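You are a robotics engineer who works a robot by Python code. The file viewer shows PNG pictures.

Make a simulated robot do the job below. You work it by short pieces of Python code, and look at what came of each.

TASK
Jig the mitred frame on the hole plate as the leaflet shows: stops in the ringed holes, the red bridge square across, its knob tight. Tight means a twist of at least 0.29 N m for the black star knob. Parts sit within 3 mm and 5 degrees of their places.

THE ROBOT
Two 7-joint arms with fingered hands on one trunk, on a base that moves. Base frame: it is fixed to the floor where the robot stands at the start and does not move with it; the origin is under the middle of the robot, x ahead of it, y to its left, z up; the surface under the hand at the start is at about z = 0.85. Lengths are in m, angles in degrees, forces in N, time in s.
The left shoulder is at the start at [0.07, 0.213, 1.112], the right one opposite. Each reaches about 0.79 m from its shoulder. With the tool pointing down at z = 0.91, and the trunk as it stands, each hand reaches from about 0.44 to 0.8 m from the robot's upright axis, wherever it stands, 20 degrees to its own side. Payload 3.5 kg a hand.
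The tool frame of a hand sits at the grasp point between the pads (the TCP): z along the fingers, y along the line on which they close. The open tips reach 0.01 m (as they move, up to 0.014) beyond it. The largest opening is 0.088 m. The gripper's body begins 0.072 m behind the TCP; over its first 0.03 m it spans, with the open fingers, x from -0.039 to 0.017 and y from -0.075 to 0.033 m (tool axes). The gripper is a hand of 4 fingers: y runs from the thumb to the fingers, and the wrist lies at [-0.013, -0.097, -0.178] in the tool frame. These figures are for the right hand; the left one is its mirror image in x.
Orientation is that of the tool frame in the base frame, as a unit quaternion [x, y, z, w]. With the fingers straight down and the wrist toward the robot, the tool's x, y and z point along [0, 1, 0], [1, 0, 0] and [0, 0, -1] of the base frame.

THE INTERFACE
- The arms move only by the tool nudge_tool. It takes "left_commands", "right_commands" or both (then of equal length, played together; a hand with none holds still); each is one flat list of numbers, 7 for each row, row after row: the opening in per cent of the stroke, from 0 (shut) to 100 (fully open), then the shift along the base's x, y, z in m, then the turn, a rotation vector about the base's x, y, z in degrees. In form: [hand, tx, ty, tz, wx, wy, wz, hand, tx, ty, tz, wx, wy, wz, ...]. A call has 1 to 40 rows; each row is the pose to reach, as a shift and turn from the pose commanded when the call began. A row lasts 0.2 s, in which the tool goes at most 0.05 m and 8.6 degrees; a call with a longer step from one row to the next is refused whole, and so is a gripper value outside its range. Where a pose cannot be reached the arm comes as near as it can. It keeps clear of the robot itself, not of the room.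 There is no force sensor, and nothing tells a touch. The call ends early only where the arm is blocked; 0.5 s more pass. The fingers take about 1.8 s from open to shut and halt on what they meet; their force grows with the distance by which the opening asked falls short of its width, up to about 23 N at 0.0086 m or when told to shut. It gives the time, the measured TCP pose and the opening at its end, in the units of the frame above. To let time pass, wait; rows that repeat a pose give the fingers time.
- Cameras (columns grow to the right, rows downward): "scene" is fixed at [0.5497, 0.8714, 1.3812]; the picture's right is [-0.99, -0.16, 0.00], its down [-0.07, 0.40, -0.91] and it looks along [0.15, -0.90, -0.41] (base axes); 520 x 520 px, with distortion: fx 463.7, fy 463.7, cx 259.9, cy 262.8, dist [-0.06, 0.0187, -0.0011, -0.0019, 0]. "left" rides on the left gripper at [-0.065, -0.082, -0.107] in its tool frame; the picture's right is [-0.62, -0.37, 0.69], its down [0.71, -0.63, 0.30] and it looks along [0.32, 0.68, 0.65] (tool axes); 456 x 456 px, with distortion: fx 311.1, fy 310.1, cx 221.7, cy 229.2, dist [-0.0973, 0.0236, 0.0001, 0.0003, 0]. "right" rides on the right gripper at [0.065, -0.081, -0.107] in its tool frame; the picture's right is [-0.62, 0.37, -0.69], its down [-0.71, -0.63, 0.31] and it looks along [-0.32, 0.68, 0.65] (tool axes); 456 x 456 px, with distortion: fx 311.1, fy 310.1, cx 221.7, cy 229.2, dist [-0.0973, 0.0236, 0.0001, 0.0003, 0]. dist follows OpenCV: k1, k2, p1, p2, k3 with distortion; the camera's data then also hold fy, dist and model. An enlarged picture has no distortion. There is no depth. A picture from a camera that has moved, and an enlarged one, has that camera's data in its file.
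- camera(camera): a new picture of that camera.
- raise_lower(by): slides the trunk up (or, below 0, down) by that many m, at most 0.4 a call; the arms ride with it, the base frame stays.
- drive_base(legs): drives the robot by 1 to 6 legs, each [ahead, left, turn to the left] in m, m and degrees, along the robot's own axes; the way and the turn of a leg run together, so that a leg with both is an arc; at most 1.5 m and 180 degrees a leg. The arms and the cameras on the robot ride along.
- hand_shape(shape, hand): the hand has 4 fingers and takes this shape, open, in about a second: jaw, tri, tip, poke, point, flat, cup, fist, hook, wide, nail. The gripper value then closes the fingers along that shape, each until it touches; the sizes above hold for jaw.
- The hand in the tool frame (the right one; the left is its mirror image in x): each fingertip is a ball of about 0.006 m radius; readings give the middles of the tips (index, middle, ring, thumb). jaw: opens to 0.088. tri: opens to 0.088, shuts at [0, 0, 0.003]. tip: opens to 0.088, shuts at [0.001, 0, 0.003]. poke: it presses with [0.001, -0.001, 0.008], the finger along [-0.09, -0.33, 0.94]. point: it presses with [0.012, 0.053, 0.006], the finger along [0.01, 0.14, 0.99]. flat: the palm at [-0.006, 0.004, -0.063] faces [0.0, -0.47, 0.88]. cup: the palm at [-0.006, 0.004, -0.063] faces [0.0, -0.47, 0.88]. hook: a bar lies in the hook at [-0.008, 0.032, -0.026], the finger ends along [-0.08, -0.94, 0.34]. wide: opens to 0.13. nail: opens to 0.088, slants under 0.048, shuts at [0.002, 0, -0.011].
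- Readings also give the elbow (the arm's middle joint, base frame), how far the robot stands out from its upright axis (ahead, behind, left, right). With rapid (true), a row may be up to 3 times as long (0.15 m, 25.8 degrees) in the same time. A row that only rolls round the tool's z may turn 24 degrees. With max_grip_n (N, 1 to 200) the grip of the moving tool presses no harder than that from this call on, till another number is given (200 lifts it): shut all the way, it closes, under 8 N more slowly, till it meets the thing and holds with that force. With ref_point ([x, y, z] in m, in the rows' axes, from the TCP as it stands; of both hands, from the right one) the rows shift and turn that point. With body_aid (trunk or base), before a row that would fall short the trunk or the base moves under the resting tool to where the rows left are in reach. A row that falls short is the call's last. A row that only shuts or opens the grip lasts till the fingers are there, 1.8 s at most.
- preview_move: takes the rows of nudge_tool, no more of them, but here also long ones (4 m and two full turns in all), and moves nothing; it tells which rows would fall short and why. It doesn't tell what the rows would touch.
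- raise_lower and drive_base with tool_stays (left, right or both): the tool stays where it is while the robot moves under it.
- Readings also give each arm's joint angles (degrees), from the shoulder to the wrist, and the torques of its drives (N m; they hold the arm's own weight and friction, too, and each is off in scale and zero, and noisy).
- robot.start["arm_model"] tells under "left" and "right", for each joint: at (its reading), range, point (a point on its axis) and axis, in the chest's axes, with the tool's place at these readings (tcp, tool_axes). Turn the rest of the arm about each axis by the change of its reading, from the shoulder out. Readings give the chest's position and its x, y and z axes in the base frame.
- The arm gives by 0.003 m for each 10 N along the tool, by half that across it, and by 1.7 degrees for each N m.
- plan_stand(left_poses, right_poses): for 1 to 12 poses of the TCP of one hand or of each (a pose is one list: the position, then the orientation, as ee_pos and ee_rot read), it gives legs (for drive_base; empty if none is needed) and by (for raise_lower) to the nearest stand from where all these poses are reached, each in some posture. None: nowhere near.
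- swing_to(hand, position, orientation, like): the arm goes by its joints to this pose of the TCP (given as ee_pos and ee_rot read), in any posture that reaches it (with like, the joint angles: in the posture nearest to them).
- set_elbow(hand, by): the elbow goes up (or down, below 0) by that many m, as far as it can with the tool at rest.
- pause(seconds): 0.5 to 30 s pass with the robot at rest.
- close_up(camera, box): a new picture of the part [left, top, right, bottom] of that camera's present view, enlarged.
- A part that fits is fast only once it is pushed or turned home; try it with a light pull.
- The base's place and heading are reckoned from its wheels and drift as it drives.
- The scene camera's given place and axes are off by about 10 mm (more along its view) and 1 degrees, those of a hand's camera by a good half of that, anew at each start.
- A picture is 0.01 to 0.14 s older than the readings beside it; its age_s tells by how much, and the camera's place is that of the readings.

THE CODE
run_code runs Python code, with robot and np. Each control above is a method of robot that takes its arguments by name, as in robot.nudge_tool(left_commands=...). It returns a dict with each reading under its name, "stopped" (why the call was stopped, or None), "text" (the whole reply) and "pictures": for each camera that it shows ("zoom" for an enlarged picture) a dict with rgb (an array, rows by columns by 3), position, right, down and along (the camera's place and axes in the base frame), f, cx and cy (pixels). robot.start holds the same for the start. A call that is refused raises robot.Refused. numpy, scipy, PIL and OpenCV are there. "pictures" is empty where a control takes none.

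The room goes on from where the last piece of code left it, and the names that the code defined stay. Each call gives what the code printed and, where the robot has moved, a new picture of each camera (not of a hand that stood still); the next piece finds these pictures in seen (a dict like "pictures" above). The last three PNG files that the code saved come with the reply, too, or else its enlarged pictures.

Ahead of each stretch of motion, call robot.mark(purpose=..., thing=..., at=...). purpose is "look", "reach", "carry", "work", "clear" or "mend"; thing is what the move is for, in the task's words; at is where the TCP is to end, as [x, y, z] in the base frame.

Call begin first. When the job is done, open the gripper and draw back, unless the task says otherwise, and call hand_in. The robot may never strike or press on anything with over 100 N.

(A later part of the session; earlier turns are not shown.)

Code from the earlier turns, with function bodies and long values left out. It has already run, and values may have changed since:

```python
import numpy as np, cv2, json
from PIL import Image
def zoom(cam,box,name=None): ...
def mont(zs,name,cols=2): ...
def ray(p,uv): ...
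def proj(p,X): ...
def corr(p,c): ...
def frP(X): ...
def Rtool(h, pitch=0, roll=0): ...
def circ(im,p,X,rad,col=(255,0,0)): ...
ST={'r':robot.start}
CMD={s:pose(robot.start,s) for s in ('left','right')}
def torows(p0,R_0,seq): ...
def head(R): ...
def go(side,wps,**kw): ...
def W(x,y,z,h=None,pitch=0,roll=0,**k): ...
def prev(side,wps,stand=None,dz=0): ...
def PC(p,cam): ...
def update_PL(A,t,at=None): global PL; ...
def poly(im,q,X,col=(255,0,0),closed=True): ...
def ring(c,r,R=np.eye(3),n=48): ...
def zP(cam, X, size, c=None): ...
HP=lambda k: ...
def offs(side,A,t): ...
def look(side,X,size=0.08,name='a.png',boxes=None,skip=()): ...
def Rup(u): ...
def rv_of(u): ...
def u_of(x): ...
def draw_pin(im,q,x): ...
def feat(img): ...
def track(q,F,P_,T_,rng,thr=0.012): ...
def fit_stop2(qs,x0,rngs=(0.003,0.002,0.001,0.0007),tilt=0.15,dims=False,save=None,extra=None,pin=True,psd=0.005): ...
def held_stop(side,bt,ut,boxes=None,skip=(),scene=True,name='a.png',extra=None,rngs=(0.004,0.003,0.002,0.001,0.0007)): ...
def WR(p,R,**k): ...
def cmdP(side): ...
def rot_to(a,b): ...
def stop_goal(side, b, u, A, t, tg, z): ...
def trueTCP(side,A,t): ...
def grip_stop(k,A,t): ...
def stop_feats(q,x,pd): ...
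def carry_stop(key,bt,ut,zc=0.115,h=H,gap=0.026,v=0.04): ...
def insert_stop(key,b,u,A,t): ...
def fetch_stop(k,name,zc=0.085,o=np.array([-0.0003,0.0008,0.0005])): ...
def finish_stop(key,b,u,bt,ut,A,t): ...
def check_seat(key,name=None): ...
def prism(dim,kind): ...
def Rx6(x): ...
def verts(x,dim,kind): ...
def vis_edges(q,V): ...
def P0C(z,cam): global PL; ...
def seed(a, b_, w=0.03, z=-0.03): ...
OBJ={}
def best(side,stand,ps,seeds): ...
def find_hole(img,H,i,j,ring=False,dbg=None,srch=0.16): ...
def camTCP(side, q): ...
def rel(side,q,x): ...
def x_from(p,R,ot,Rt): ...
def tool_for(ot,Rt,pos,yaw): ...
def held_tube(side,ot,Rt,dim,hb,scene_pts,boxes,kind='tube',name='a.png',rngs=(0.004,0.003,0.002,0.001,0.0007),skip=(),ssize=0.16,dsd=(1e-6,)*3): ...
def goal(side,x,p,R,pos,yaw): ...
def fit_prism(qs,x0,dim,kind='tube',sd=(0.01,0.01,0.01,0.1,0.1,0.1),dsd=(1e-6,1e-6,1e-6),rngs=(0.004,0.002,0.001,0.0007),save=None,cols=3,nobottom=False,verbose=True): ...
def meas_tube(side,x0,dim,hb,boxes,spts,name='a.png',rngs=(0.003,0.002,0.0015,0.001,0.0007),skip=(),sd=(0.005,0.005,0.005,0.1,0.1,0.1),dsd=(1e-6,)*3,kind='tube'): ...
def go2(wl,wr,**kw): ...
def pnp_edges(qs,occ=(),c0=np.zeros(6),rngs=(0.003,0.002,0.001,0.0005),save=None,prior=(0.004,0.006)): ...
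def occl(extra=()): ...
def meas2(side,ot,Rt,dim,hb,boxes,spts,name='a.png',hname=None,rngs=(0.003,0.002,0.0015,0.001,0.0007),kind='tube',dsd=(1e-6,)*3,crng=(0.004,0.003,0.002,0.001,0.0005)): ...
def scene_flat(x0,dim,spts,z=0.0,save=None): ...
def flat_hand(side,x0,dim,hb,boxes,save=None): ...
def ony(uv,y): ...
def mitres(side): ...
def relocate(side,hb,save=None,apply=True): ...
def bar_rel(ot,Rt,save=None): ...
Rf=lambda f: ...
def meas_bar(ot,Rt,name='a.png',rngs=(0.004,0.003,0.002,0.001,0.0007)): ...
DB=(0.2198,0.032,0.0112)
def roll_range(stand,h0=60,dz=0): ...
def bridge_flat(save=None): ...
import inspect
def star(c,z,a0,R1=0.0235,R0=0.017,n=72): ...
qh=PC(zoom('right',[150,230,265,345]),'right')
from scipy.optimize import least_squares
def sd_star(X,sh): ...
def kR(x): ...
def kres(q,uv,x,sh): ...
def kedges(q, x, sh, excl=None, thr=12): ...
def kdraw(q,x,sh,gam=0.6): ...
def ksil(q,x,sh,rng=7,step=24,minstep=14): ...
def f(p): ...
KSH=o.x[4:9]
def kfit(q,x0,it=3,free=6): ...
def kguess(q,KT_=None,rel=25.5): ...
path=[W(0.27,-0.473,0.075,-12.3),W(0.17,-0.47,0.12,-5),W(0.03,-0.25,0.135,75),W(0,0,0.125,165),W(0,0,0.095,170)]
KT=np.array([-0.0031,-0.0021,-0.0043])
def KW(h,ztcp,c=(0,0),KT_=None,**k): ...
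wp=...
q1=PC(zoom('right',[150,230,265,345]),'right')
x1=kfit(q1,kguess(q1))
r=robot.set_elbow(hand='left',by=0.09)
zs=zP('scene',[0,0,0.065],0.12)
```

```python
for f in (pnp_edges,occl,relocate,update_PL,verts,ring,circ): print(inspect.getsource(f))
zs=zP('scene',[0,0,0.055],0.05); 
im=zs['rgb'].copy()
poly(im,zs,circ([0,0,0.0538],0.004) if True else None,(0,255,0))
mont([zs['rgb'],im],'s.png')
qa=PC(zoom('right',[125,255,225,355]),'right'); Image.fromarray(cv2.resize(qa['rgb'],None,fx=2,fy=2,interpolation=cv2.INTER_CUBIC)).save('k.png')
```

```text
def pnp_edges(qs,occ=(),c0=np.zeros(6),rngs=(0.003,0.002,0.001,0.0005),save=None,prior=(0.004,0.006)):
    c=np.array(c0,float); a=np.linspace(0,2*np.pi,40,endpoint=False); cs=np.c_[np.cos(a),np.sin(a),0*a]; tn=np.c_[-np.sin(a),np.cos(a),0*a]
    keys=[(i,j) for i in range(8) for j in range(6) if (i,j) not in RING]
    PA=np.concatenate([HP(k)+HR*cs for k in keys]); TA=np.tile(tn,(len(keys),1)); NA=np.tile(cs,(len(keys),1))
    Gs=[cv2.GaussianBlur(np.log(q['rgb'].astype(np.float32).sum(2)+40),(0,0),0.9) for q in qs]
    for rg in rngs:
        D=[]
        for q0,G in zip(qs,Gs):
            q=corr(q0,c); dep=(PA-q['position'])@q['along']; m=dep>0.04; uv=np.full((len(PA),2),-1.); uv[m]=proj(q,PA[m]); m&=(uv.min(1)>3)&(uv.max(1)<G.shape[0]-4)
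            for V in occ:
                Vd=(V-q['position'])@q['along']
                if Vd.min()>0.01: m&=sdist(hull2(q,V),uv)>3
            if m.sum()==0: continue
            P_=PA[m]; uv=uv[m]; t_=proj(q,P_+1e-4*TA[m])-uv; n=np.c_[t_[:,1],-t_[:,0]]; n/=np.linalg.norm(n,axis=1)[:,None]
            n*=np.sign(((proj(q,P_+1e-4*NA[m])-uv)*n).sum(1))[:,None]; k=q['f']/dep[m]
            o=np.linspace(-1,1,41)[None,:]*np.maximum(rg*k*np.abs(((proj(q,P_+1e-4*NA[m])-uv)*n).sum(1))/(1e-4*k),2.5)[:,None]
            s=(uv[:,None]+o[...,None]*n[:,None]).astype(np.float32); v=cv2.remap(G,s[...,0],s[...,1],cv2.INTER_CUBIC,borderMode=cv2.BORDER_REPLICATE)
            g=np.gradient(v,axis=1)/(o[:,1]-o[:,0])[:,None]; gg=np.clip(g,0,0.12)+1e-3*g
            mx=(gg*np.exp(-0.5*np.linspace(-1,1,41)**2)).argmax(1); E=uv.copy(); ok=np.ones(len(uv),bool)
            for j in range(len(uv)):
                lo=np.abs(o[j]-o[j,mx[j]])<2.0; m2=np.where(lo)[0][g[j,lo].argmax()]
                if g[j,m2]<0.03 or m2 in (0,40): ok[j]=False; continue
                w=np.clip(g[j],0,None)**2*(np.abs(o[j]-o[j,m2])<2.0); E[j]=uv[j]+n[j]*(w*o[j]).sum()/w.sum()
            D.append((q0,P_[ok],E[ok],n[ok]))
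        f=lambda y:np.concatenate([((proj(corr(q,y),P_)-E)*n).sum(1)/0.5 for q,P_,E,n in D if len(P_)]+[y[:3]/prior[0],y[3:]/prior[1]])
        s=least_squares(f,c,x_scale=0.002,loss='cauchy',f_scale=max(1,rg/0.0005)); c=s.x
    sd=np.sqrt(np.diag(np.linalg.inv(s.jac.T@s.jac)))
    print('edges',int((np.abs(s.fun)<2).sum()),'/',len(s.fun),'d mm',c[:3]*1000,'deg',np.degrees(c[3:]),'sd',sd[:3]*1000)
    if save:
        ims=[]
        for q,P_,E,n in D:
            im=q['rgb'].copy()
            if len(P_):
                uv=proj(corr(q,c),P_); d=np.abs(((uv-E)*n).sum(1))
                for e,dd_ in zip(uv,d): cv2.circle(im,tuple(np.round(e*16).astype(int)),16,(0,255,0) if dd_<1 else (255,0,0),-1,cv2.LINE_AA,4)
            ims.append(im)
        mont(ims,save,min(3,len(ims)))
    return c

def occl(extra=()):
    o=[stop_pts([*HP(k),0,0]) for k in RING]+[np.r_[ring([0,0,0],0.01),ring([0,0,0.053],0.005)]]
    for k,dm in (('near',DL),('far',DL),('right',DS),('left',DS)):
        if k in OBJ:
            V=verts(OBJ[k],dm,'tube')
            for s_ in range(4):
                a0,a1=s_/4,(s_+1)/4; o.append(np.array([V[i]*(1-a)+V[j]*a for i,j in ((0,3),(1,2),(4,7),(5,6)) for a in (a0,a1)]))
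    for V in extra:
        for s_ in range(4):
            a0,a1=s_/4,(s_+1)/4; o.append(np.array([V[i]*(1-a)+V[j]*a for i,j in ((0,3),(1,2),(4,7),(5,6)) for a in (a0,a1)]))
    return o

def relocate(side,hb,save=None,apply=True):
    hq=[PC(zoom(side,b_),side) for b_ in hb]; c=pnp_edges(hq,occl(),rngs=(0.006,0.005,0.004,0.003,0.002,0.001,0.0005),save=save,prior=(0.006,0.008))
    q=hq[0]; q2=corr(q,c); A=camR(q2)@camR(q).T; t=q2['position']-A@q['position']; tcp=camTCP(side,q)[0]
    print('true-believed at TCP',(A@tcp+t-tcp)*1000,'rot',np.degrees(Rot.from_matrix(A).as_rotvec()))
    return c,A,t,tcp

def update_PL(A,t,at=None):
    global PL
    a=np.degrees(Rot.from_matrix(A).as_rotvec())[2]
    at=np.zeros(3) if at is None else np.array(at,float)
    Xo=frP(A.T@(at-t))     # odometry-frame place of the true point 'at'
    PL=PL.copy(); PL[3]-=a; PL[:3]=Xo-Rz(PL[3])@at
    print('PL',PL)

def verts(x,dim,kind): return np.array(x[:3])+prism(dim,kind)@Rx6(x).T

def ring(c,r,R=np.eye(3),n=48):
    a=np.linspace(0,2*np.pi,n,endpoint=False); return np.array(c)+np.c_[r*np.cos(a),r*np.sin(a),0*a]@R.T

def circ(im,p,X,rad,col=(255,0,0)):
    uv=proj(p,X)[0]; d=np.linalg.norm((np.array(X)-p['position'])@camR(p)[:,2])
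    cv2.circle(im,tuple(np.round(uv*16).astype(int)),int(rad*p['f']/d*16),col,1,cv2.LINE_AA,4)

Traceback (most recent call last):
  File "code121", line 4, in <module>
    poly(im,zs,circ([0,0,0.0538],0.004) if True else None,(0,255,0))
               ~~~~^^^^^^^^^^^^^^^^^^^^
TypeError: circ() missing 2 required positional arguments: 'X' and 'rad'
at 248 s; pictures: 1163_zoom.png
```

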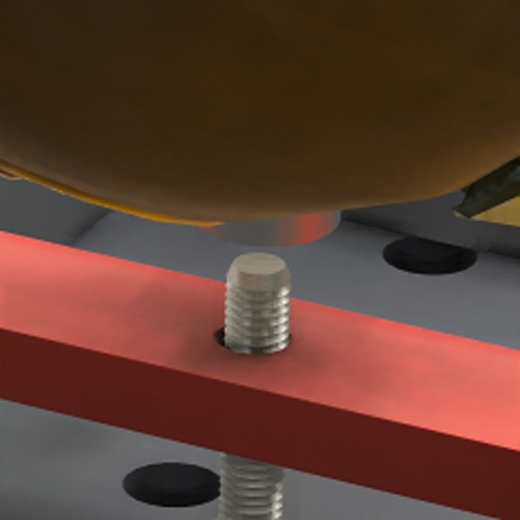

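```python
def crop_up(im,box,k):
    return cv2.resize(im[box[1]:box[3],box[0]:box[2]],None,fx=k,fy=k,interpolation=cv2.INTER_CUBIC)
def gam(im,g=0.6): return np.clip((im/255.)**g*270,0,255).astype(np.uint8)
zs=zP('scene',[0,0,0.055],0.05)
Image.fromarray(gam(crop_up(zs['rgb'],(170,180,370,380),4))).save('s.png')
print(proj(zs,[[0,0,0.0538],[0,0,0.0415],[0,0,0.062]]),zs['f'],zs['position'],zs['along'],zs['right'])
OCC=occl([verts(OBJ['bridge'],DB,'bar')])
hq=[PC(zoom('right',b),'right') for b in ([0,130,160,290],[0,290,166,456],[160,340,276,456])]
cH=pnp_edges(hq,OCC,rngs=(0.004,0.003,0.002,0.001,0.0005),save='h.png')
qa=corr(PC(zoom('right',[125,255,225,355]),'right'),cH)
im=qa['rgb'].copy(); poly(im,qa,ring([0,0,0.0538],0.0037),(0,255,0)); poly(im,qa,ring([0,0,0.0513],0.005),(0,255,0)); poly(im,qa,ring([0,0,0.0415],0.0057),(0,255,255))
mont([gam(qa['rgb']),im],'k.png'); print(camTCP('right',qa)[0])
```

```text
[[256.582  262.4047]
 [254.2063 336.2195]
 [258.1785 212.8049]] 7048.8 [-0.4     0.8819  0.4957] [ 0.4232 -0.8082 -0.4095] [-0.8841 -0.4672  0.0082]
edges 295 / 307 d mm [ 1.3505 -3.4678  0.2803] deg [-0.1547  0.0741  0.0258] sd [0.1615 0.1648 0.0842]
[-0.0043 -0.0014  0.0904]
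at 248 s; pictures: s.png, h.png, k.png
```

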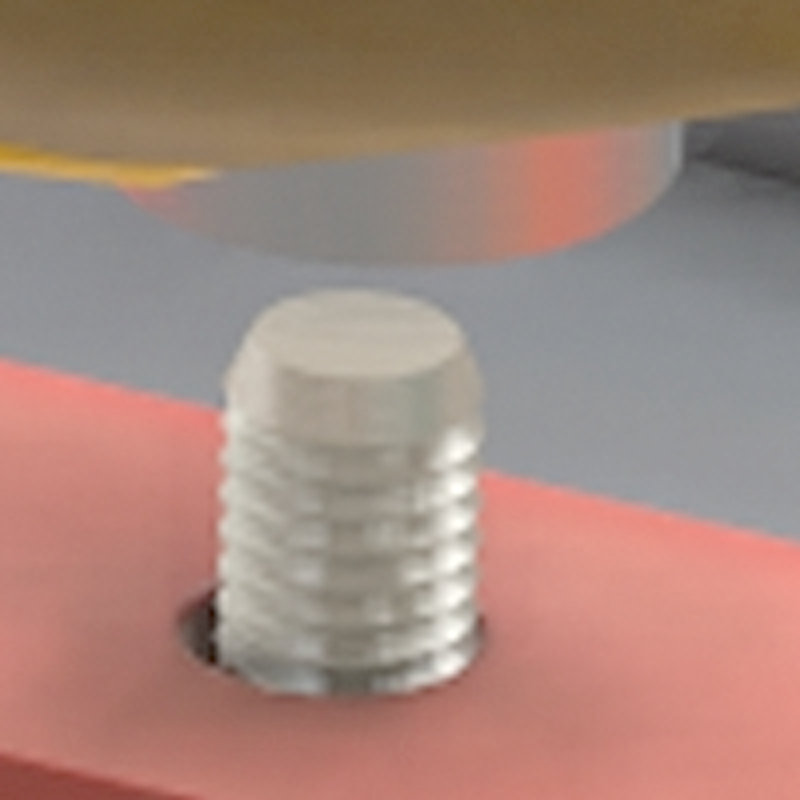

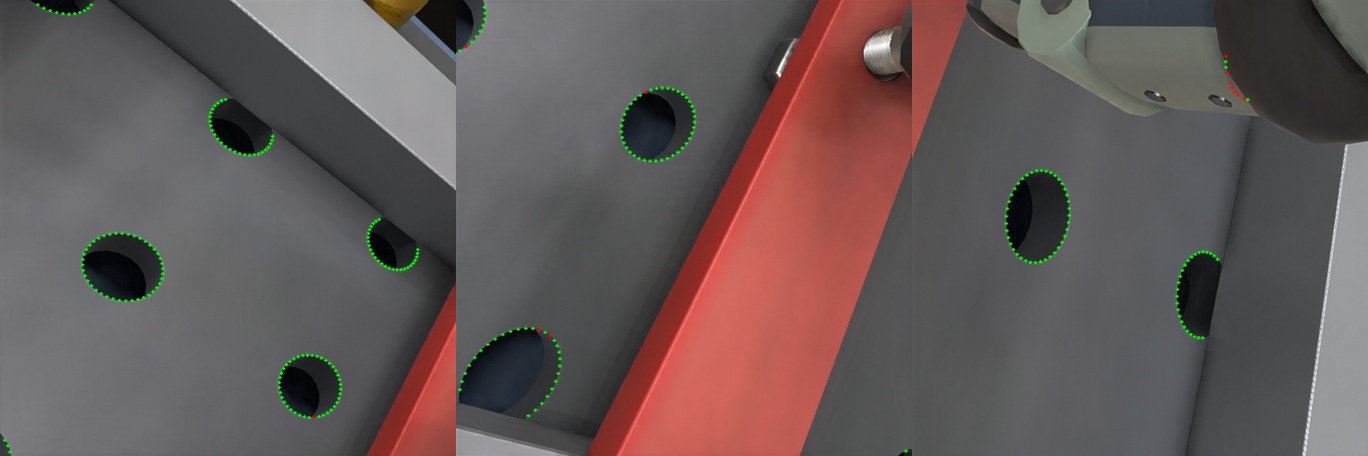

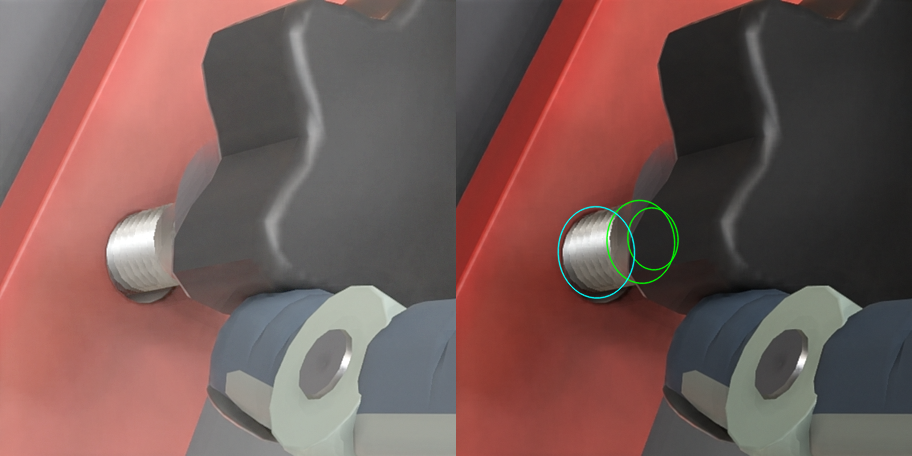

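```python
def sd_knob(X,sh):
    d=sd_star(X,sh[:5]); rh,H=sh[5:7]
    d2=np.hypot(X[...,0],X[...,1])-rh; dz=np.abs(X[...,2]+H/2+0.002)-(H/2-0.002)
    return np.minimum(d,np.minimum(np.maximum(d2,dz),0)+np.hypot(np.maximum(d2,0),np.maximum(dz,0)))
def kres2(q,uv,x,sh):
    d=ray(q,uv); d=d/np.linalg.norm(d,axis=1)[:,None]; o=np.array(q['position']); D=np.linalg.norm(o-x[:3])
    ts=np.linspace(D-0.03,D+0.05,801)
    return sd_knob((o+d[:,None,:]*ts[None,:,None]-x[:3])@kR(x),sh).min(1)
def ksil2(q,x,sh,rng=6,step=16,minstep=12):
    from scipy.ndimage import map_coordinates,gaussian_filter
    sh2=np.array(sh[:5]); sh2[:2]-=0.0002
    c=kedges(q,x,sh2); g=gaussian_filter(q['rgb'].astype(float).max(2),0.8); out=[]
    n=len(c); area=np.sum(c[:,0]*np.roll(c[:,1],-1)-c[:,1]*np.roll(c[:,0],-1))
    for i in range(0,n,step):
        tg=c[(i+10)%n]-c[i-10]; tg/=np.linalg.norm(tg); nr=np.array([tg[1],-tg[0]])*np.sign(area)
        s=np.arange(-rng,rng+.01,0.25); P=c[i]+s[:,None]*nr
        if P.min()<1 or P.max()>g.shape[0]-2: continue
        v=map_coordinates(g,[P[:,1],P[:,0]],order=1); dv=v[8:]-v[:-8]; k=np.argmax(dv)
        if dv[k]>minstep and 0<k<len(dv)-1: out.append(P[k+4])
    return np.array(out)
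qb=corr(PC(zoom('right',[150,230,265,345]),'right'),cH)
xg=kguess(qb); ub=ksil2(qb,xg,KSH,rng=12)
uhub=np.array([(213,141),(200,149),(190,163),(181,185),(176,200)],float)
us=(np.array([(125,192),(160,218),(210,240),(270,255),(340,264),(410,266),(480,263),(540,253),(600,233),(645,208),(675,178),(684,150),(684,125)])+0.5)/4-0.5+[170,180]-[2.1,0.5]
im=gam(qb['rgb']).copy()
for p in ub: cv2.circle(im,tuple(np.round(p).astype(int)),1,(0,255,0),-1)
for R1 in (0.024,0.0247,0.025):
    s5=KSH*R1/KSH[0]
    def f(p):
        sh_=np.r_[s5,p[6:8]]
        return np.r_[kres2(qb,ub,p[:6],sh_)*1000,kres2(qa,uhub,p[:6],sh_)*1000,kres2(zs,us,p[:6],sh_)*1000,(p[6]-0.011)*300,(p[7]-0.030)*300]
    o=least_squares(f,np.r_[xg,0.011,0.030],loss='cauchy',f_scale=0.15,x_scale=[1e-3,1e-3,1e-3,1,0.02,0.02,1e-3,1e-3],diff_step=None)
    p=o.x; bot=p[:3]+kR(p)@[0,0,-p[7]]; pt,Rt=camTCP('right',qb)
    print(R1,'top',(p[:3]*1000).round(2),'bot',(bot*1000).round(2),'tilt',np.degrees(p[4:6]).round(2),'rh,H',(p[6:]*1000).round(2),'cost',round(o.cost,3),'tool',(Rt.T@(p[:3]-pt)*1000).round(2),(Rt.T@(bot-pt)*1000).round(2))
    if R1==0.0247: pk=p.copy()
im2=kdraw(qb,pk[:6],KSH); poly(im2,qb,ring(pk[:3]+kR(pk)@[0,0,-pk[7]],pk[6],kR(pk)),(0,255,255))
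mont([im,im2],'k.png')
```

```text
0.024 top [ 0.42 -0.64 97.35] bot [ 0.26 -1.24 66.24] tilt [-1.09  0.3 ] rh,H [10.44 31.11] cost 2.293 tool [-1.6  -4.52 -6.98] [-1.07 -4.54 24.13]
0.0247 top [-1.51  1.75 94.32] bot [-1.73  1.26 62.52] tilt [-0.87  0.4 ] rh,H [10.96 31.81] cost 1.379 tool [-3.62 -2.2  -3.95] [-3.19 -2.16 27.85]
0.025 top [-2.12  2.59 93.44] bot [-2.14  1.93 62.95] tilt [-1.24  0.05] rh,H [10.96 30.5 ] cost 1.359 tool [-4.35 -1.46 -3.07] [-3.77 -1.64 27.42]
at 248 s; pictures: k.png
```

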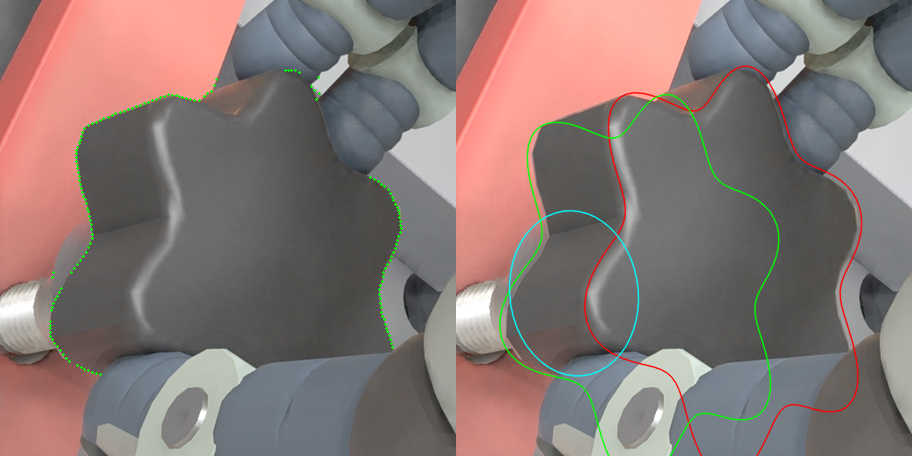

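```python
KT=np.array([-0.0035,-0.0022,-0.004]); KB=np.array([-0.0032,-0.0022,0.0278]); RH=0.011
p,R=cmdP('right')
tgt=p+[0.0017,-0.0013,-0.0068]
robot.mark(purpose='carry',thing='black star knob',at=frP(tgt).tolist())
go('right',[W(*tgt,170,v=0.004)])
def handfix(boxes=([0,130,160,290],[0,290,166,456],[160,340,276,456]),save=None,c0=None):
    hq=[PC(zoom('right',b),'right') for b in boxes]
    c=pnp_edges(hq,OCC,rngs=(0.004,0.003,0.002,0.001,0.0005),save=save,c0=np.zeros(6) if c0 is None else c0)
    pt,Rt=camTCP('right',corr(hq[0],c)); print('true TCP',(pt*1000).round(2),'head',round(head(Rt),2),'zaxis',Rt[:,2].round(4),'true-cmd',((pt-cmdP('right')[0])*1000).round(2))
    return c,pt,Rt
cH,pt,Rt=handfix(); print('hub bottom',((pt+Rt@KB)*1000).round(2))
def sview(B=None,name='s.png'):
    zs=zP('scene',[0,0,0.055],0.05); zs=dict(zs); zs['cx']=zs['cx']+2.1; zs['cy']=zs['cy']+0.5
    im=gam(zs['rgb']).copy(); im2=im.copy()
    if B is not None: poly(im2,zs,ring(B,RH),(0,255,255))
    poly(im2,zs,ring([0,0,0.0538],0.004),(0,255,0))
    mont([crop_up(im,(130,130,390,390),2),crop_up(im2,(130,130,390,390),2)],name); return zs
zs=sview(pt+Rt@KB)
```

```text
t=248.5 right plate [ 0.0003 -0.0031  0.0831] head 170.01 zaxis [-0.0041 -0.0017 -1.    ] open 0.0342 meas-cmd(mm) [ 1.1869  0.9151 -0.073 ] q [133.7, -7.9, 36.1, 86.4, -16.4, -79.2, -123.0] stopped None
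edges 286 / 291 d mm [ 1.8709 -2.9286 -1.0624] deg [-0.0724  0.1047  0.0646] sd [0.1604 0.1606 0.0814]
true TCP [-2.09 -1.99 85.35] head 169.91 zaxis [-0.0041 -0.0016 -1.    ] true-cmd [-1.18  2.    2.15]
hub bottom [ 0.53  0.73 57.54]
at 249 s; pictures: scene, right, s.png
```

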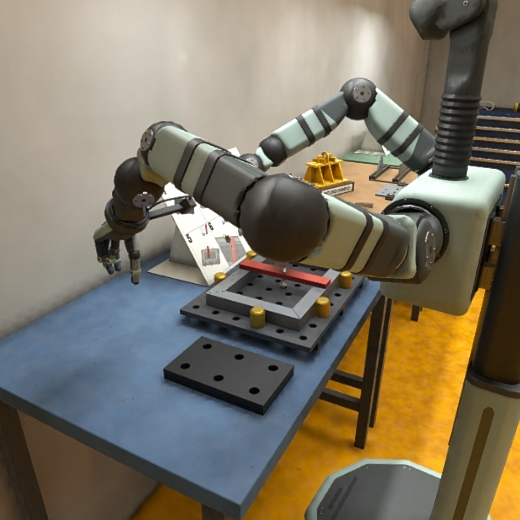

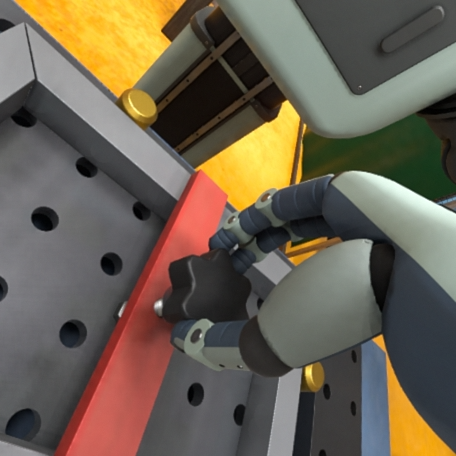

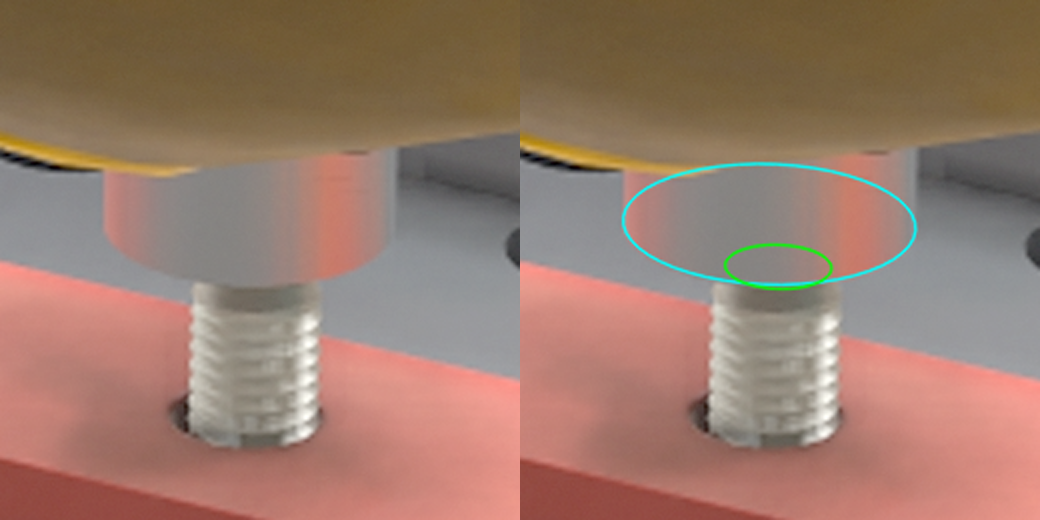

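```python
p,R=cmdP('right')
tgt=p+[-0.0006,-0.0007,-0.0068]
robot.mark(purpose='carry',thing='black star knob',at=frP(tgt).tolist())
go('right',[W(*tgt,170,v=0.0025)])
print(ST['r']['right_fingertips'],ST['r']['right_joint torques'])
cH,pt,Rt=handfix(); print('hub bottom',((pt+Rt@KB)*1000).round(2))
zs=sview(pt+Rt@KB)
def kfit2(c,xg=None,free=6,save='k.png',rel=25.5):
    q=corr(PC(zoom('right',[150,230,265,345]),'right'),c); x=kguess(q,rel=rel) if xg is None else np.array(xg,float); xg=x.copy()
    for rg in (12,5):
        u=ksil2(q,x,KSH,rng=rg)
        o=least_squares(lambda p:np.r_[kres(q,u,np.r_[p,np.zeros(6-free)],KSH)*1000,(p[:3]-xg[:3])*100],x[:free],loss='cauchy',f_scale=0.12,x_scale=[1e-3,1e-3,1e-3,1,0.02,0.02][:free])
        x=np.r_[o.x,np.zeros(6-free)]
    pt,Rt=camTCP('right',q)
    print('knob top',(x[:3]*1000).round(2),'ang',round(x[3],1),'tilt',np.degrees(x[4:]).round(2),'inl',int((np.abs(o.fun[:-3])<0.2).sum()),'/',len(u),'| in tool',(Rt.T@(x[:3]-pt)*1000).round(2),'lobe rel',round((x[3]-head(Rt))%60,1))
    if save: Image.fromarray(kdraw(q,x,KSH)).save(save)
    return x
xk=kfit2(cH)
```

```text
t=249.4 right plate [-0.0003 -0.0033  0.0765] head 170.01 zaxis [-0.0041 -0.0017 -1.    ] open 0.0342 meas-cmd(mm) [1.2177 1.4256 0.127 ] q [133.2, -8.3, 35.3, 86.6, -16.7, -78.3, -123.5] stopped None
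[[0.0065, 0.0232, 0.0024], [-0.0069, 0.0216, 0.0031], [-0.0207, -0.0032, -0.055], [0.0001, -0.0262, 0.0031]] [12.77, 4.0, 2.4, -3.75, -0.45, -0.23, -0.21]
edges 290 / 294 d mm [ 0.3777 -2.8012 -0.8883] deg [-0.1185  0.1005 -0.0761] sd [0.146  0.1448 0.0715]
true TCP [-2.04 -2.94 78.45] head 169.87 zaxis [-0.004  -0.0018 -1.    ] true-cmd [-0.54  1.75  2.05]
hub bottom [ 0.57 -0.23 50.63]
knob top [ 1.3  -0.27 83.26] ang 195.4 tilt [-0.63  0.81] inl 74 / 74 | in tool [-3.21 -2.8  -4.83] lobe rel 25.5
at 249 s; pictures: scene, right, s.png, k.png
```

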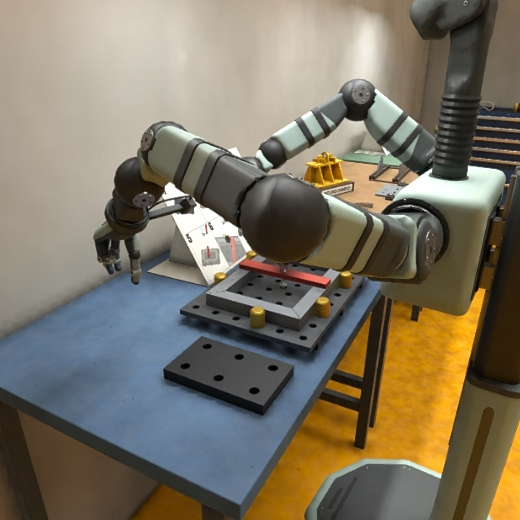

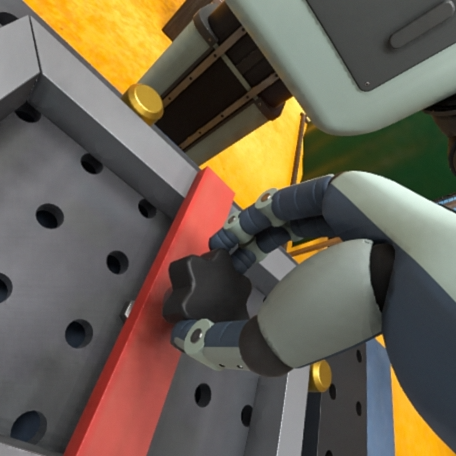

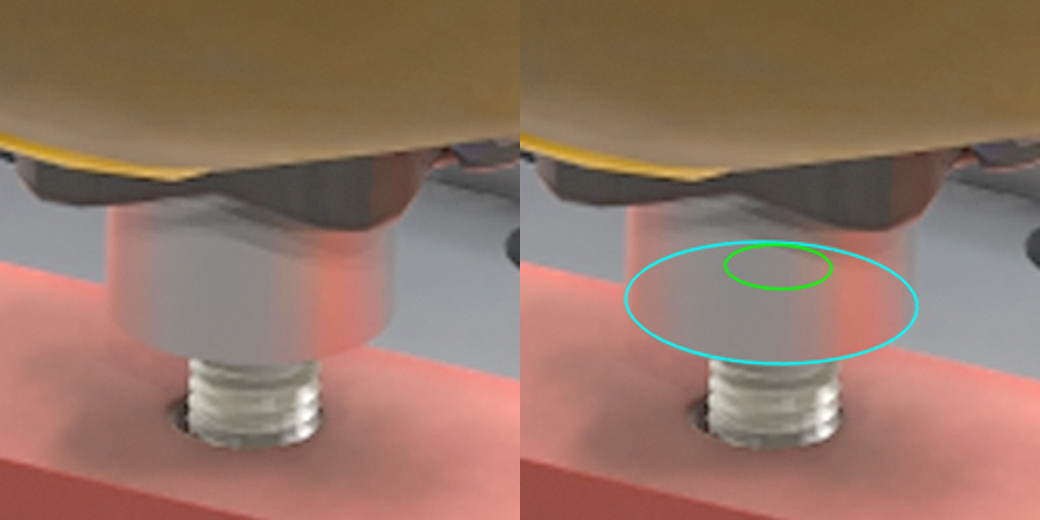

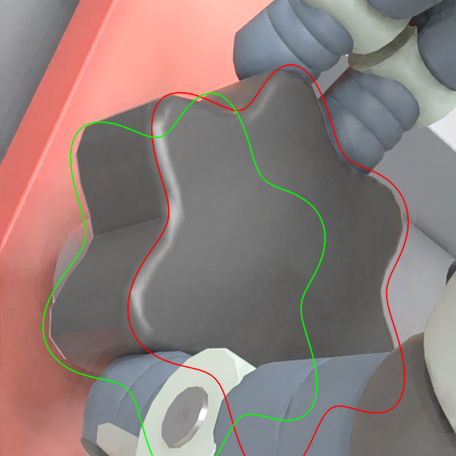

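```python
p,R=cmdP('right')
tgt=p+[-0.0003,0.0001,-0.003]
robot.mark(purpose='carry',thing='black star knob',at=frP(tgt).tolist())
go('right',[W(*tgt,170,v=0.0015)])
print(ST['r']['right_fingertips'],ST['r']['right_joint torques'])
cH,pt,Rt=handfix(); print('hub bottom',((pt+Rt@KB)*1000).round(2))
zs=sview(pt+Rt@KB)
xk=kfit2(cH,save=None)
```

```text
t=250.5 right plate [-0.0009 -0.0011  0.0739] head 170.01 zaxis [-0.0026 -0.003  -1.    ] open 0.0342 meas-cmd(mm) [0.9176 3.4445 0.527 ] q [133.1, -8.5, 35.1, 86.9, -16.7, -77.9, -123.6] stopped None
[[0.0065, 0.0232, 0.0024], [-0.0069, 0.0216, 0.0031], [-0.0207, -0.0032, -0.055], [0.0001, -0.0262, 0.0031]] [12.97, 3.8, 2.94, -3.48, -0.52, -0.12, -0.2]
edges 290 / 294 d mm [ 1.4165 -2.7113 -0.1972] deg [-0.0809  0.135   0.0469] sd [0.1394 0.1376 0.0678]
true TCP [-2.76 -2.9  75.77] head 169.88 zaxis [-0.0039 -0.0019 -1.    ] true-cmd [-0.96  1.69  2.37]
hub bottom [-0.15 -0.19 47.95]
knob top [ 0.56 -0.43 80.67] ang 195.4 tilt [-0.04  0.41] inl 67 / 68 | in tool [-3.   -2.82 -4.92] lobe rel 25.5
at 250 s; pictures: scene, s.png
```

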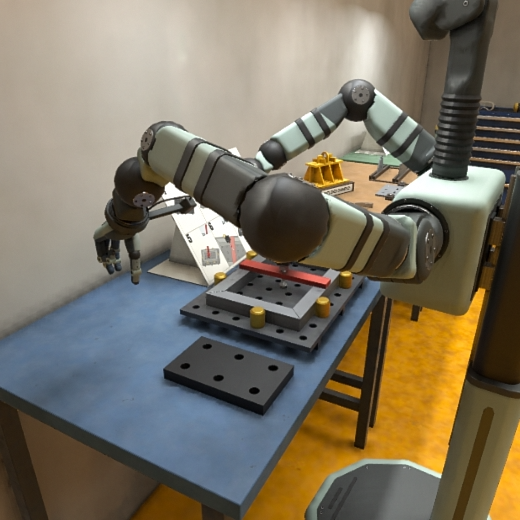

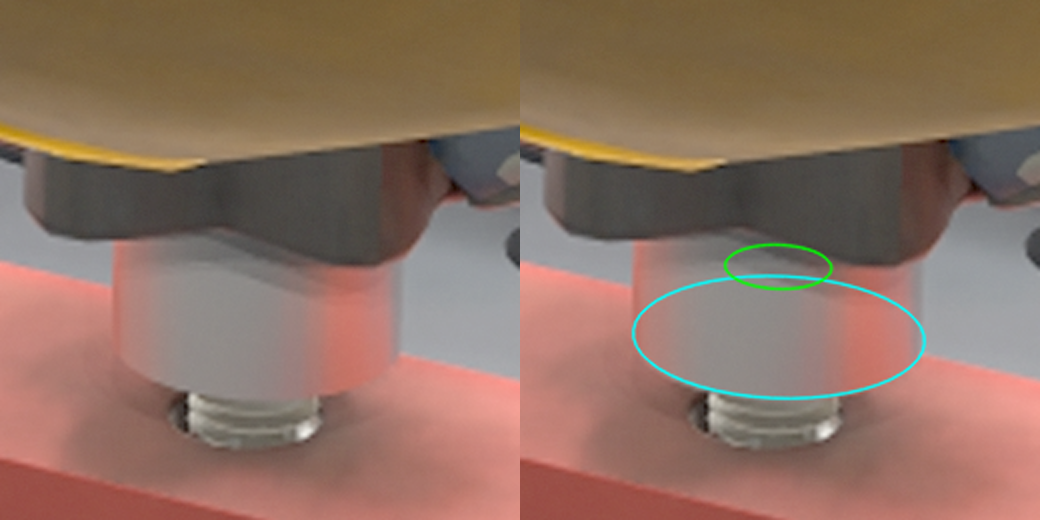

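```python
p,R=cmdP('right')
tgt=p+[0,0.0001,-0.003]
robot.mark(purpose='carry',thing='black star knob',at=frP(tgt).tolist())
go('right',[W(*tgt,170,v=0.0015)])
print(ST['r']['right_fingertips'],ST['r']['right_joint torques'])
cH,pt,Rt=handfix(); print('hub bottom',((pt+Rt@KB)*1000).round(2))
zs=sview(pt+Rt@KB)
xk=kfit2(cH,save=None)
```

```text
t=251.4 right plate [-0.0014 -0.0026  0.0736] head 170.01 zaxis [-0.0013 -0.0015 -1.    ] open 0.0341 meas-cmd(mm) [0.4427 1.9217 3.227 ] q [133.1, -8.5, 34.8, 86.9, -16.9, -77.7, -123.7] stopped None
[[0.0078, 0.0227, 0.003], [-0.0069, 0.0216, 0.0031], [-0.0207, -0.0032, -0.055], [0.0005, -0.0265, 0.0015]] [11.53, 3.79, 1.84, -2.5, -0.22, 0.1, -0.25]
edges 286 / 290 d mm [ 0.388  -3.6436  0.0128] deg [-0.1028  0.1686 -0.0864] sd [0.1386 0.1402 0.0684]
true TCP [-2.76 -3.08 74.92] head 169.89 zaxis [-0.0018 -0.0009 -1.    ] true-cmd [-0.95  1.4   4.52]
hub bottom [-0.08 -0.35 47.11]
knob top [ 0.62 -0.47 80.76] ang 195.4 tilt [-0.21  0.32] inl 72 / 72 | in tool [-3.16 -2.86 -5.85] lobe rel 25.5
at 251 s; pictures: scene, s.png
```

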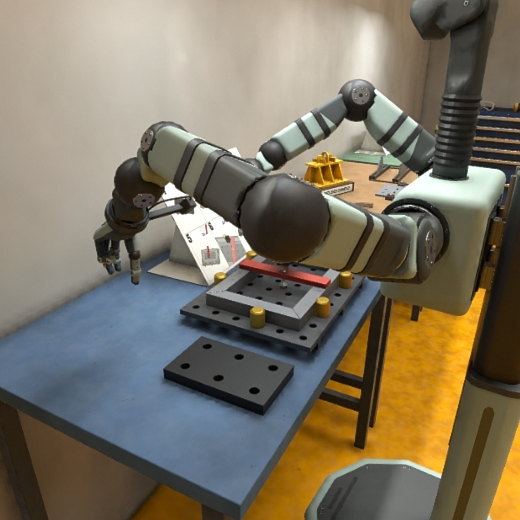

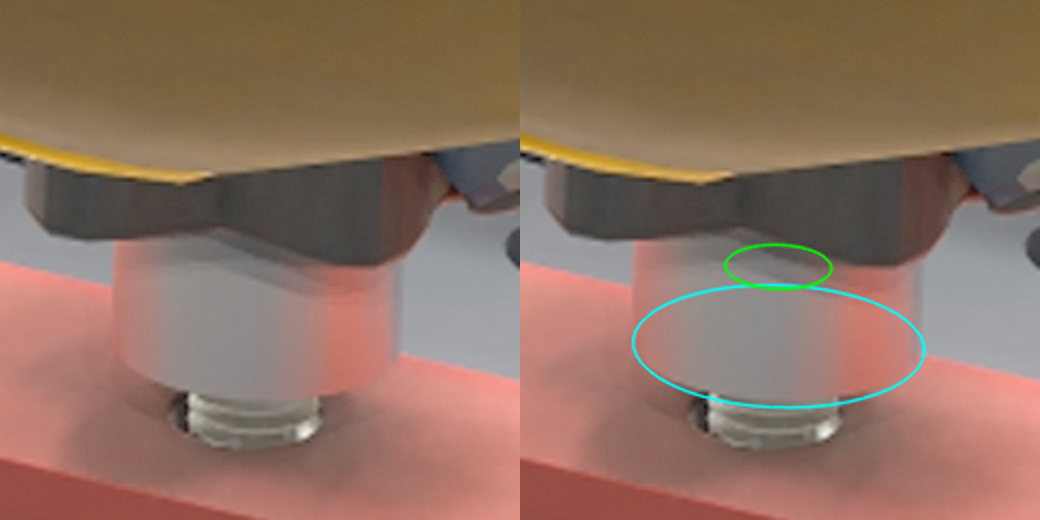

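```python
AX=np.array([0.0016,0.0])
for hs in (list(range(160,-131,-10)),list(range(175,231,5))):
    p0,R_0=CMD['right']; seq=[(w['p'],w['R'],0) for w in [KW(h,0.0704,AX) for h in hs]]
    out=robot.preview_move(right_commands=torows(p0,R_0,seq)); print(hs); print(out['text'][:900])
print(robot.start['arm_model']['right'].keys() if isinstance(robot.start['arm_model']['right'],dict) else None)
am=robot.start['arm_model']['right']
print([j['range'] for j in (am['joints'] if 'joints' in am else am)])
```

```text
[160, 150, 140, 130, 120, 110, 100, 90, 80, 70, 60, 50, 40, 30, 20, 10, 0, -10, -20, -30, -40, -50, -60, -70, -80, -90, -100, -110, -120, -130]
right hand would fall short: row 21, 22, 23, 24, 25, 26, 27, 28, 29, 30 (row 21: the arm would meet the robot's body; short by 0.001 m and 7.0 degrees; no clear posture reaches the last pose from here; it does with the base 0.071 m ahead and 0.071 to the left; it does with the tool turned by [8.0, -13.0, 0.0] degrees about the base axes; with body_aid the robot looks for a place from which the rows are in reach)
right fingertips at the last pose, as now bent (base frame): [[0.622, -0.11, 0.953], [0.616, -0.096, 0.953], [0.629, -0.072, 1.011], [0.659, -0.078, 0.954]]
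[175, 180, 185, 190, 195, 200, 205, 210, 215, 220, 225, 230]
right hand would fall short: row 12 (row 12: the arm would meet the robot's body; short by 0.0 m and 7.0 degrees; no clear posture reaches the last pose from here; it does with the base 0.071 m ahead and 0.071 to the left; it does with the tool turned by [8.0, -13.0, 0.0] degrees about the base axes; with body_aid the robot looks for a place from which the rows are in reach)
right fingertips at the last pose, as now bent (base frame): [[0.622, -0.11, 0.953], [0.616, -0.096, 0.953], [0.629, -0.072, 1.011], [0.659, -0.078, 0.954]]
dict_keys(['at', 'range', 'point', 'axis', 'slides', 'tcp', 'tool_axes'])
Traceback (most recent call last):
  File "code128", line 7, in <module>
    print([j['range'] for j in (am['joints'] if 'joints' in am else am)])
           ~^^^^^^^^^
TypeError: string indices must be integers, not 'str'
at 251 s; pictures: scene
```

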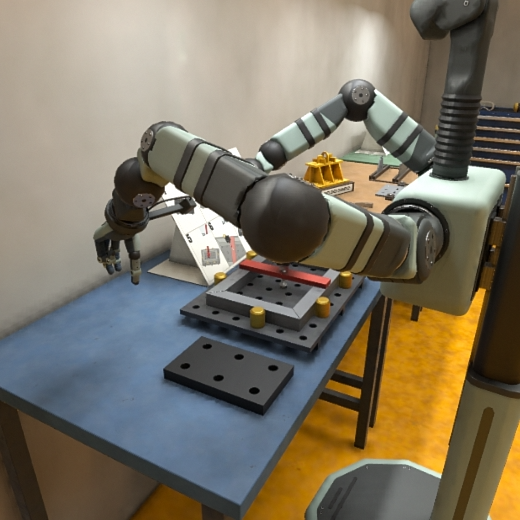

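```python
def stroke(h0,h1,z0,z1,w=8.0,c0=None,c1=None,KT_=None,g=None,ease=True):
    # roll about the stud's axis; rows as waypoints
    n=max(1,int(np.ceil(abs(h1-h0)/w))); c0=AX if c0 is None else np.array(c0); c1=AX if c1 is None else np.array(c1)
    wts=np.ones(n+(1 if ease and n>3 else 0))
    if ease and n>3: wts[0]=wts[-1]=0.5
    us=np.cumsum(wts)/wts.sum(); out=[]
    for u in us:
        k=min(1,u*4); d=KW(h0+(h1-h0)*u,z0+(z1-z0)*u,c0+(c1-c0)*k,KT_,n=1,w=100,v=1)
        if g is not None: d['g']=g
        out.append(d)
    return out
p,R=cmdP('right'); c_now=(p+R@KT)[:2]; print(c_now,p)
wp=stroke(170,-25,p[2],p[2]-0.0002,8.0,c0=c_now)
robot.mark(purpose='work',thing='black star knob',at=wp[-1]['p'].tolist())
go('right',wp)
print(ST['r']['right_fingertips'],ST['r']['right_joint torques'])
zs=sview([0,0,0.0479])
```

```text
[ 0.001  -0.0014] [-0.0018 -0.0045  0.0704]
t=257.6 right plate [0.0065 0.0041 0.0711] head -24.66 zaxis [ 0.0071  0.001  -1.    ] open 0.0323 meas-cmd(mm) [1.4714 1.8291 0.927 ] q [141.9, -14.5, 71.9, 117.0, 72.5, -11.4, 54.7] stopped None
[[0.0067, 0.023, 0.0027], [-0.0066, 0.0198, 0.0028], [-0.0207, -0.0032, -0.055], [-0.0013, -0.0254, 0.0033]] [7.0, 5.45, 3.05, -1.98, 0.18, -0.05, -0.14]
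at 258 s; pictures: scene, right, s.png
```

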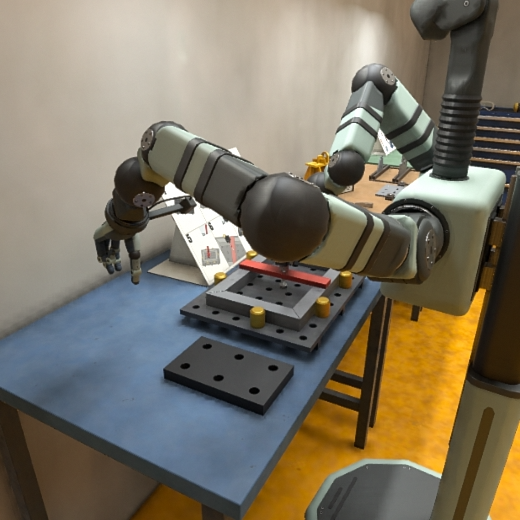

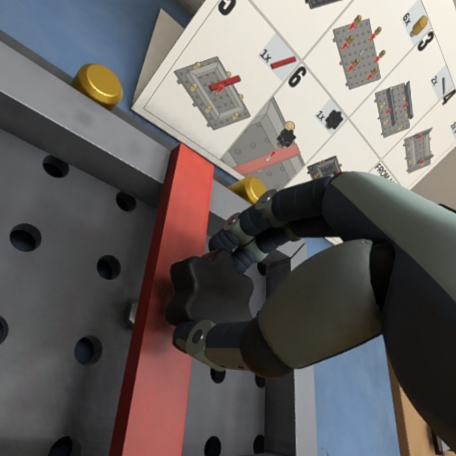

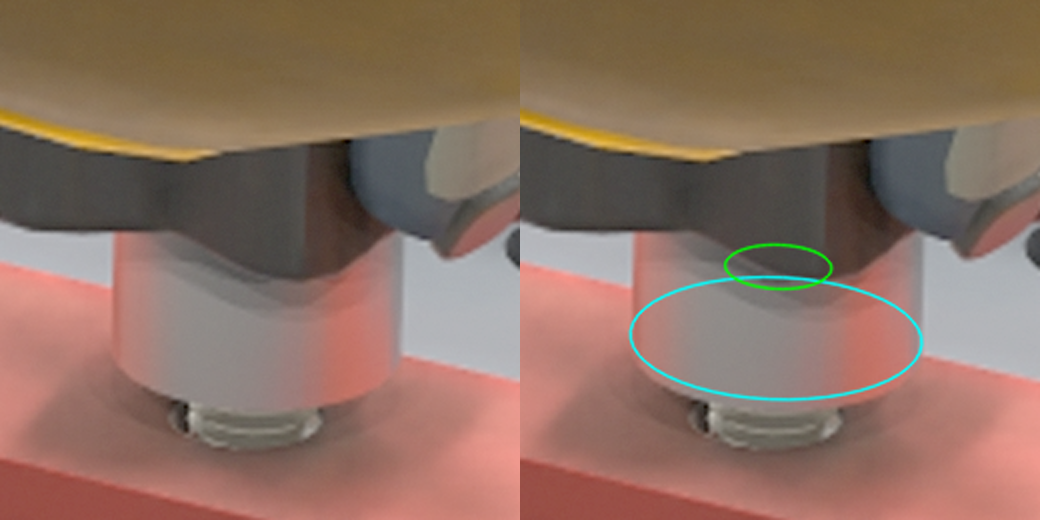

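```python
from scipy.ndimage import map_coordinates,gaussian_filter
def hubz(zg,name='s.png'):
    zs=zP('scene',[0,0,0.055],0.05); zs=dict(zs); zs['cx']=zs['cx']+2.1; zs['cy']=zs['cy']+0.5
    I=gaussian_filter(zs['rgb'].astype(float),(0.8,0.8,0)); G=I[...,0]-0.5*(I[...,1]+I[...,2])
    a0=np.arctan2(zs['position'][1],zs['position'][0]); t=a0+np.radians(np.r_[np.linspace(-60,-35,8),np.linspace(-34,-30,2)])
    zz=np.arange(zg-0.002,zg+0.002,0.00002); sc=[]
    for z in zz:
        uv=proj(zs,np.c_[RH*np.cos(t),RH*np.sin(t),np.full(len(t),z)])
        sc.append((map_coordinates(G,[uv[:,1]+1.2,uv[:,0]],order=1)-map_coordinates(G,[uv[:,1]-1.2,uv[:,0]],order=1)).mean())
    z=zz[np.argmax(np.abs(sc))]
    im=gam(zs['rgb']).copy(); im2=im.copy(); poly(im2,zs,ring([0,0,z],RH),(0,255,255)); poly(im2,zs,ring([0,0,0.0415],RH),(0,255,0))
    mont([crop_up(im,(130,170,390,430),2),crop_up(im2,(130,170,390,430),2)],name); print('hub bottom z',round(z*1000,2),'score',round(np.abs(sc).max(),1)); return z
zh=hubz(0.047)
cH,pt,Rt=handfix(boxes=([0,130,160,290],[0,290,166,456],[160,340,276,456]),save='h.png')
print('axis in tool',(Rt.T@(np.array([0,0,pt[2]])-pt)*1000).round(2))
xk=kfit2(cH)
```

```text
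hub bottom z 46.96 score 6.3
edges 294 / 306 d mm [ 0.6495  1.0332 -3.9784] deg [ 0.0165  0.0723 -0.0967] sd [0.1108 0.1201 0.0669]
true TCP [ 3.8   2.9  74.17] head -24.6 zaxis [ 0.0081 -0.002  -1.    ] true-cmd [-1.27  0.66  3.97]
axis in tool [-4.22 -2.25 -0.02]
knob top [-0.08  0.01 79.2 ] ang 2.6 tilt [-0.5  -0.88] inl 87 / 89 | in tool [-4.23 -2.28 -5.06] lobe rel 27.2
at 258 s; pictures: s.png, h.png, k.png
```

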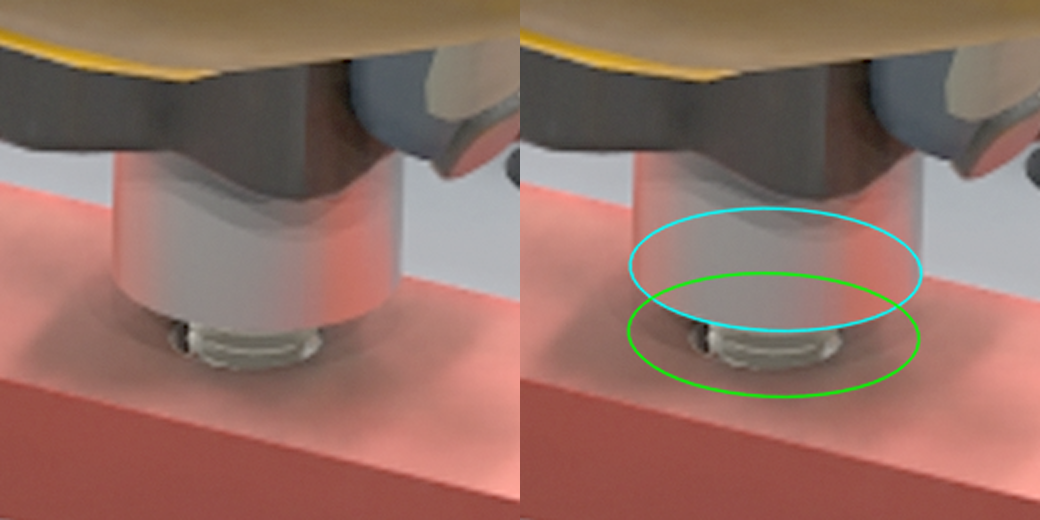

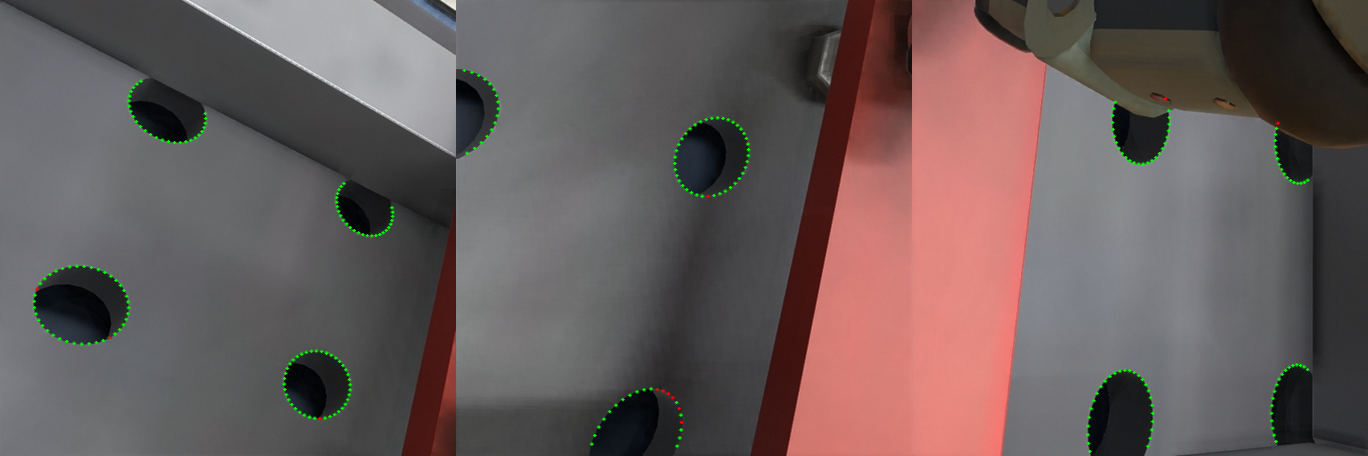

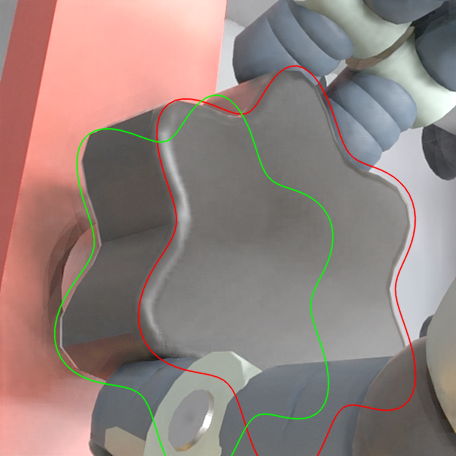

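```python
KT=np.array([-0.0038,-0.0023,-0.0045]); AX=np.array([0.0016,-0.0006])
p0,R_0=CMD['right']
hs=list(np.linspace(-25,217,17)[1:])+list(np.linspace(217,-28,21)[1:])
seq=[(w['p'],w['R'],0) for w in [KW(h,0.072,AX) for h in hs]]
print(robot.preview_move(right_commands=torows(p0,R_0,seq))['text'][:600])
print(np.array(am['range']))
print(ST['r']['text'])
```

```text
right hand would fall short: row 15, 16, 17, 18 (row 15: the arm would meet the robot's body; short by 0.001 m and 10.0 degrees; another posture of the arm reaches the last pose; with body_aid the robot looks for a place from which the rows are in reach)
right fingertips at the last pose, as now bent (base frame): [[0.662, -0.098, 0.955], [0.65, -0.106, 0.955], [0.624, -0.099, 1.012], [0.623, -0.069, 0.954]]
[[ -66.  170.]
 [ -23.  147.]
 [-147.  147.]
 [   2.  144.]
 [ -84.   84.]
 [-115.  115.]
 [-172.  172.]]
time: 257.6
left_ee_pos: [0.8794, 0.2086, 1.0368]
left_ee_rot: [0.88, 0.476, -0.002, 0.002]
left_opening: 0.0509
left_shape: tri
left_fingertips: [[-0.0072, 0.0318, 0.0041], [0.0075, 0.0325, 0.0027], [0.0208, -0.0056, -0.0454], [-0.0001, -0.0322, 0.0019]]
left_joint angles: [168.9, 67.7, 25.9, 103.2, 60.3, -14.4, -68.1]
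left_joint torques: [8.2, -9.62, 5.82, -1.04, -0.94, 0.14, 0.13]
left_elbow: [0.5837, 0.4221, 1.2263]
right_ee_pos: [0.6419, -0.0858, 0.9574]
right_ee_rot: [0.917, 0.398, 0.003, 0.002]
right_opening: 0.0323
right_shape: tri
right_fingertips: [[0.0067, 0.023, 0.0027], [-0.0066, 0.0198, 0.0028], [-0.0207, -0.0032, -0.055], [-0.0013, -0.0254, 0.0033]]
right_joint angles: [141.9, -14.5, 71.9, 117.0, 72.5, -11.4, 54.7]
right_joint torques: [7.0, 5.45, 3.05, -1.98, 0.18, -0.05, -0.14]
right_elbow: [0.4666, -0.1755, 1.3228]
right joints allow a turn about the tool's z of: [0.0, -210.0]
trunk travel left (down, up): [-0.674, 0.166]
robot x, y, heading: [0.2831, 0.0282, -23.4]
stands out: [0.537, 0.265, 0.555, 0.276]
chest position: [0.2847, 0.0276, 1.1085]
chest axes: [[0.9174, -0.398, -0.0019], [0.398, 0.9174, -0.0018], [0.0025, 0.0009, 1.0]]
at 258 s; pictures: scene
```

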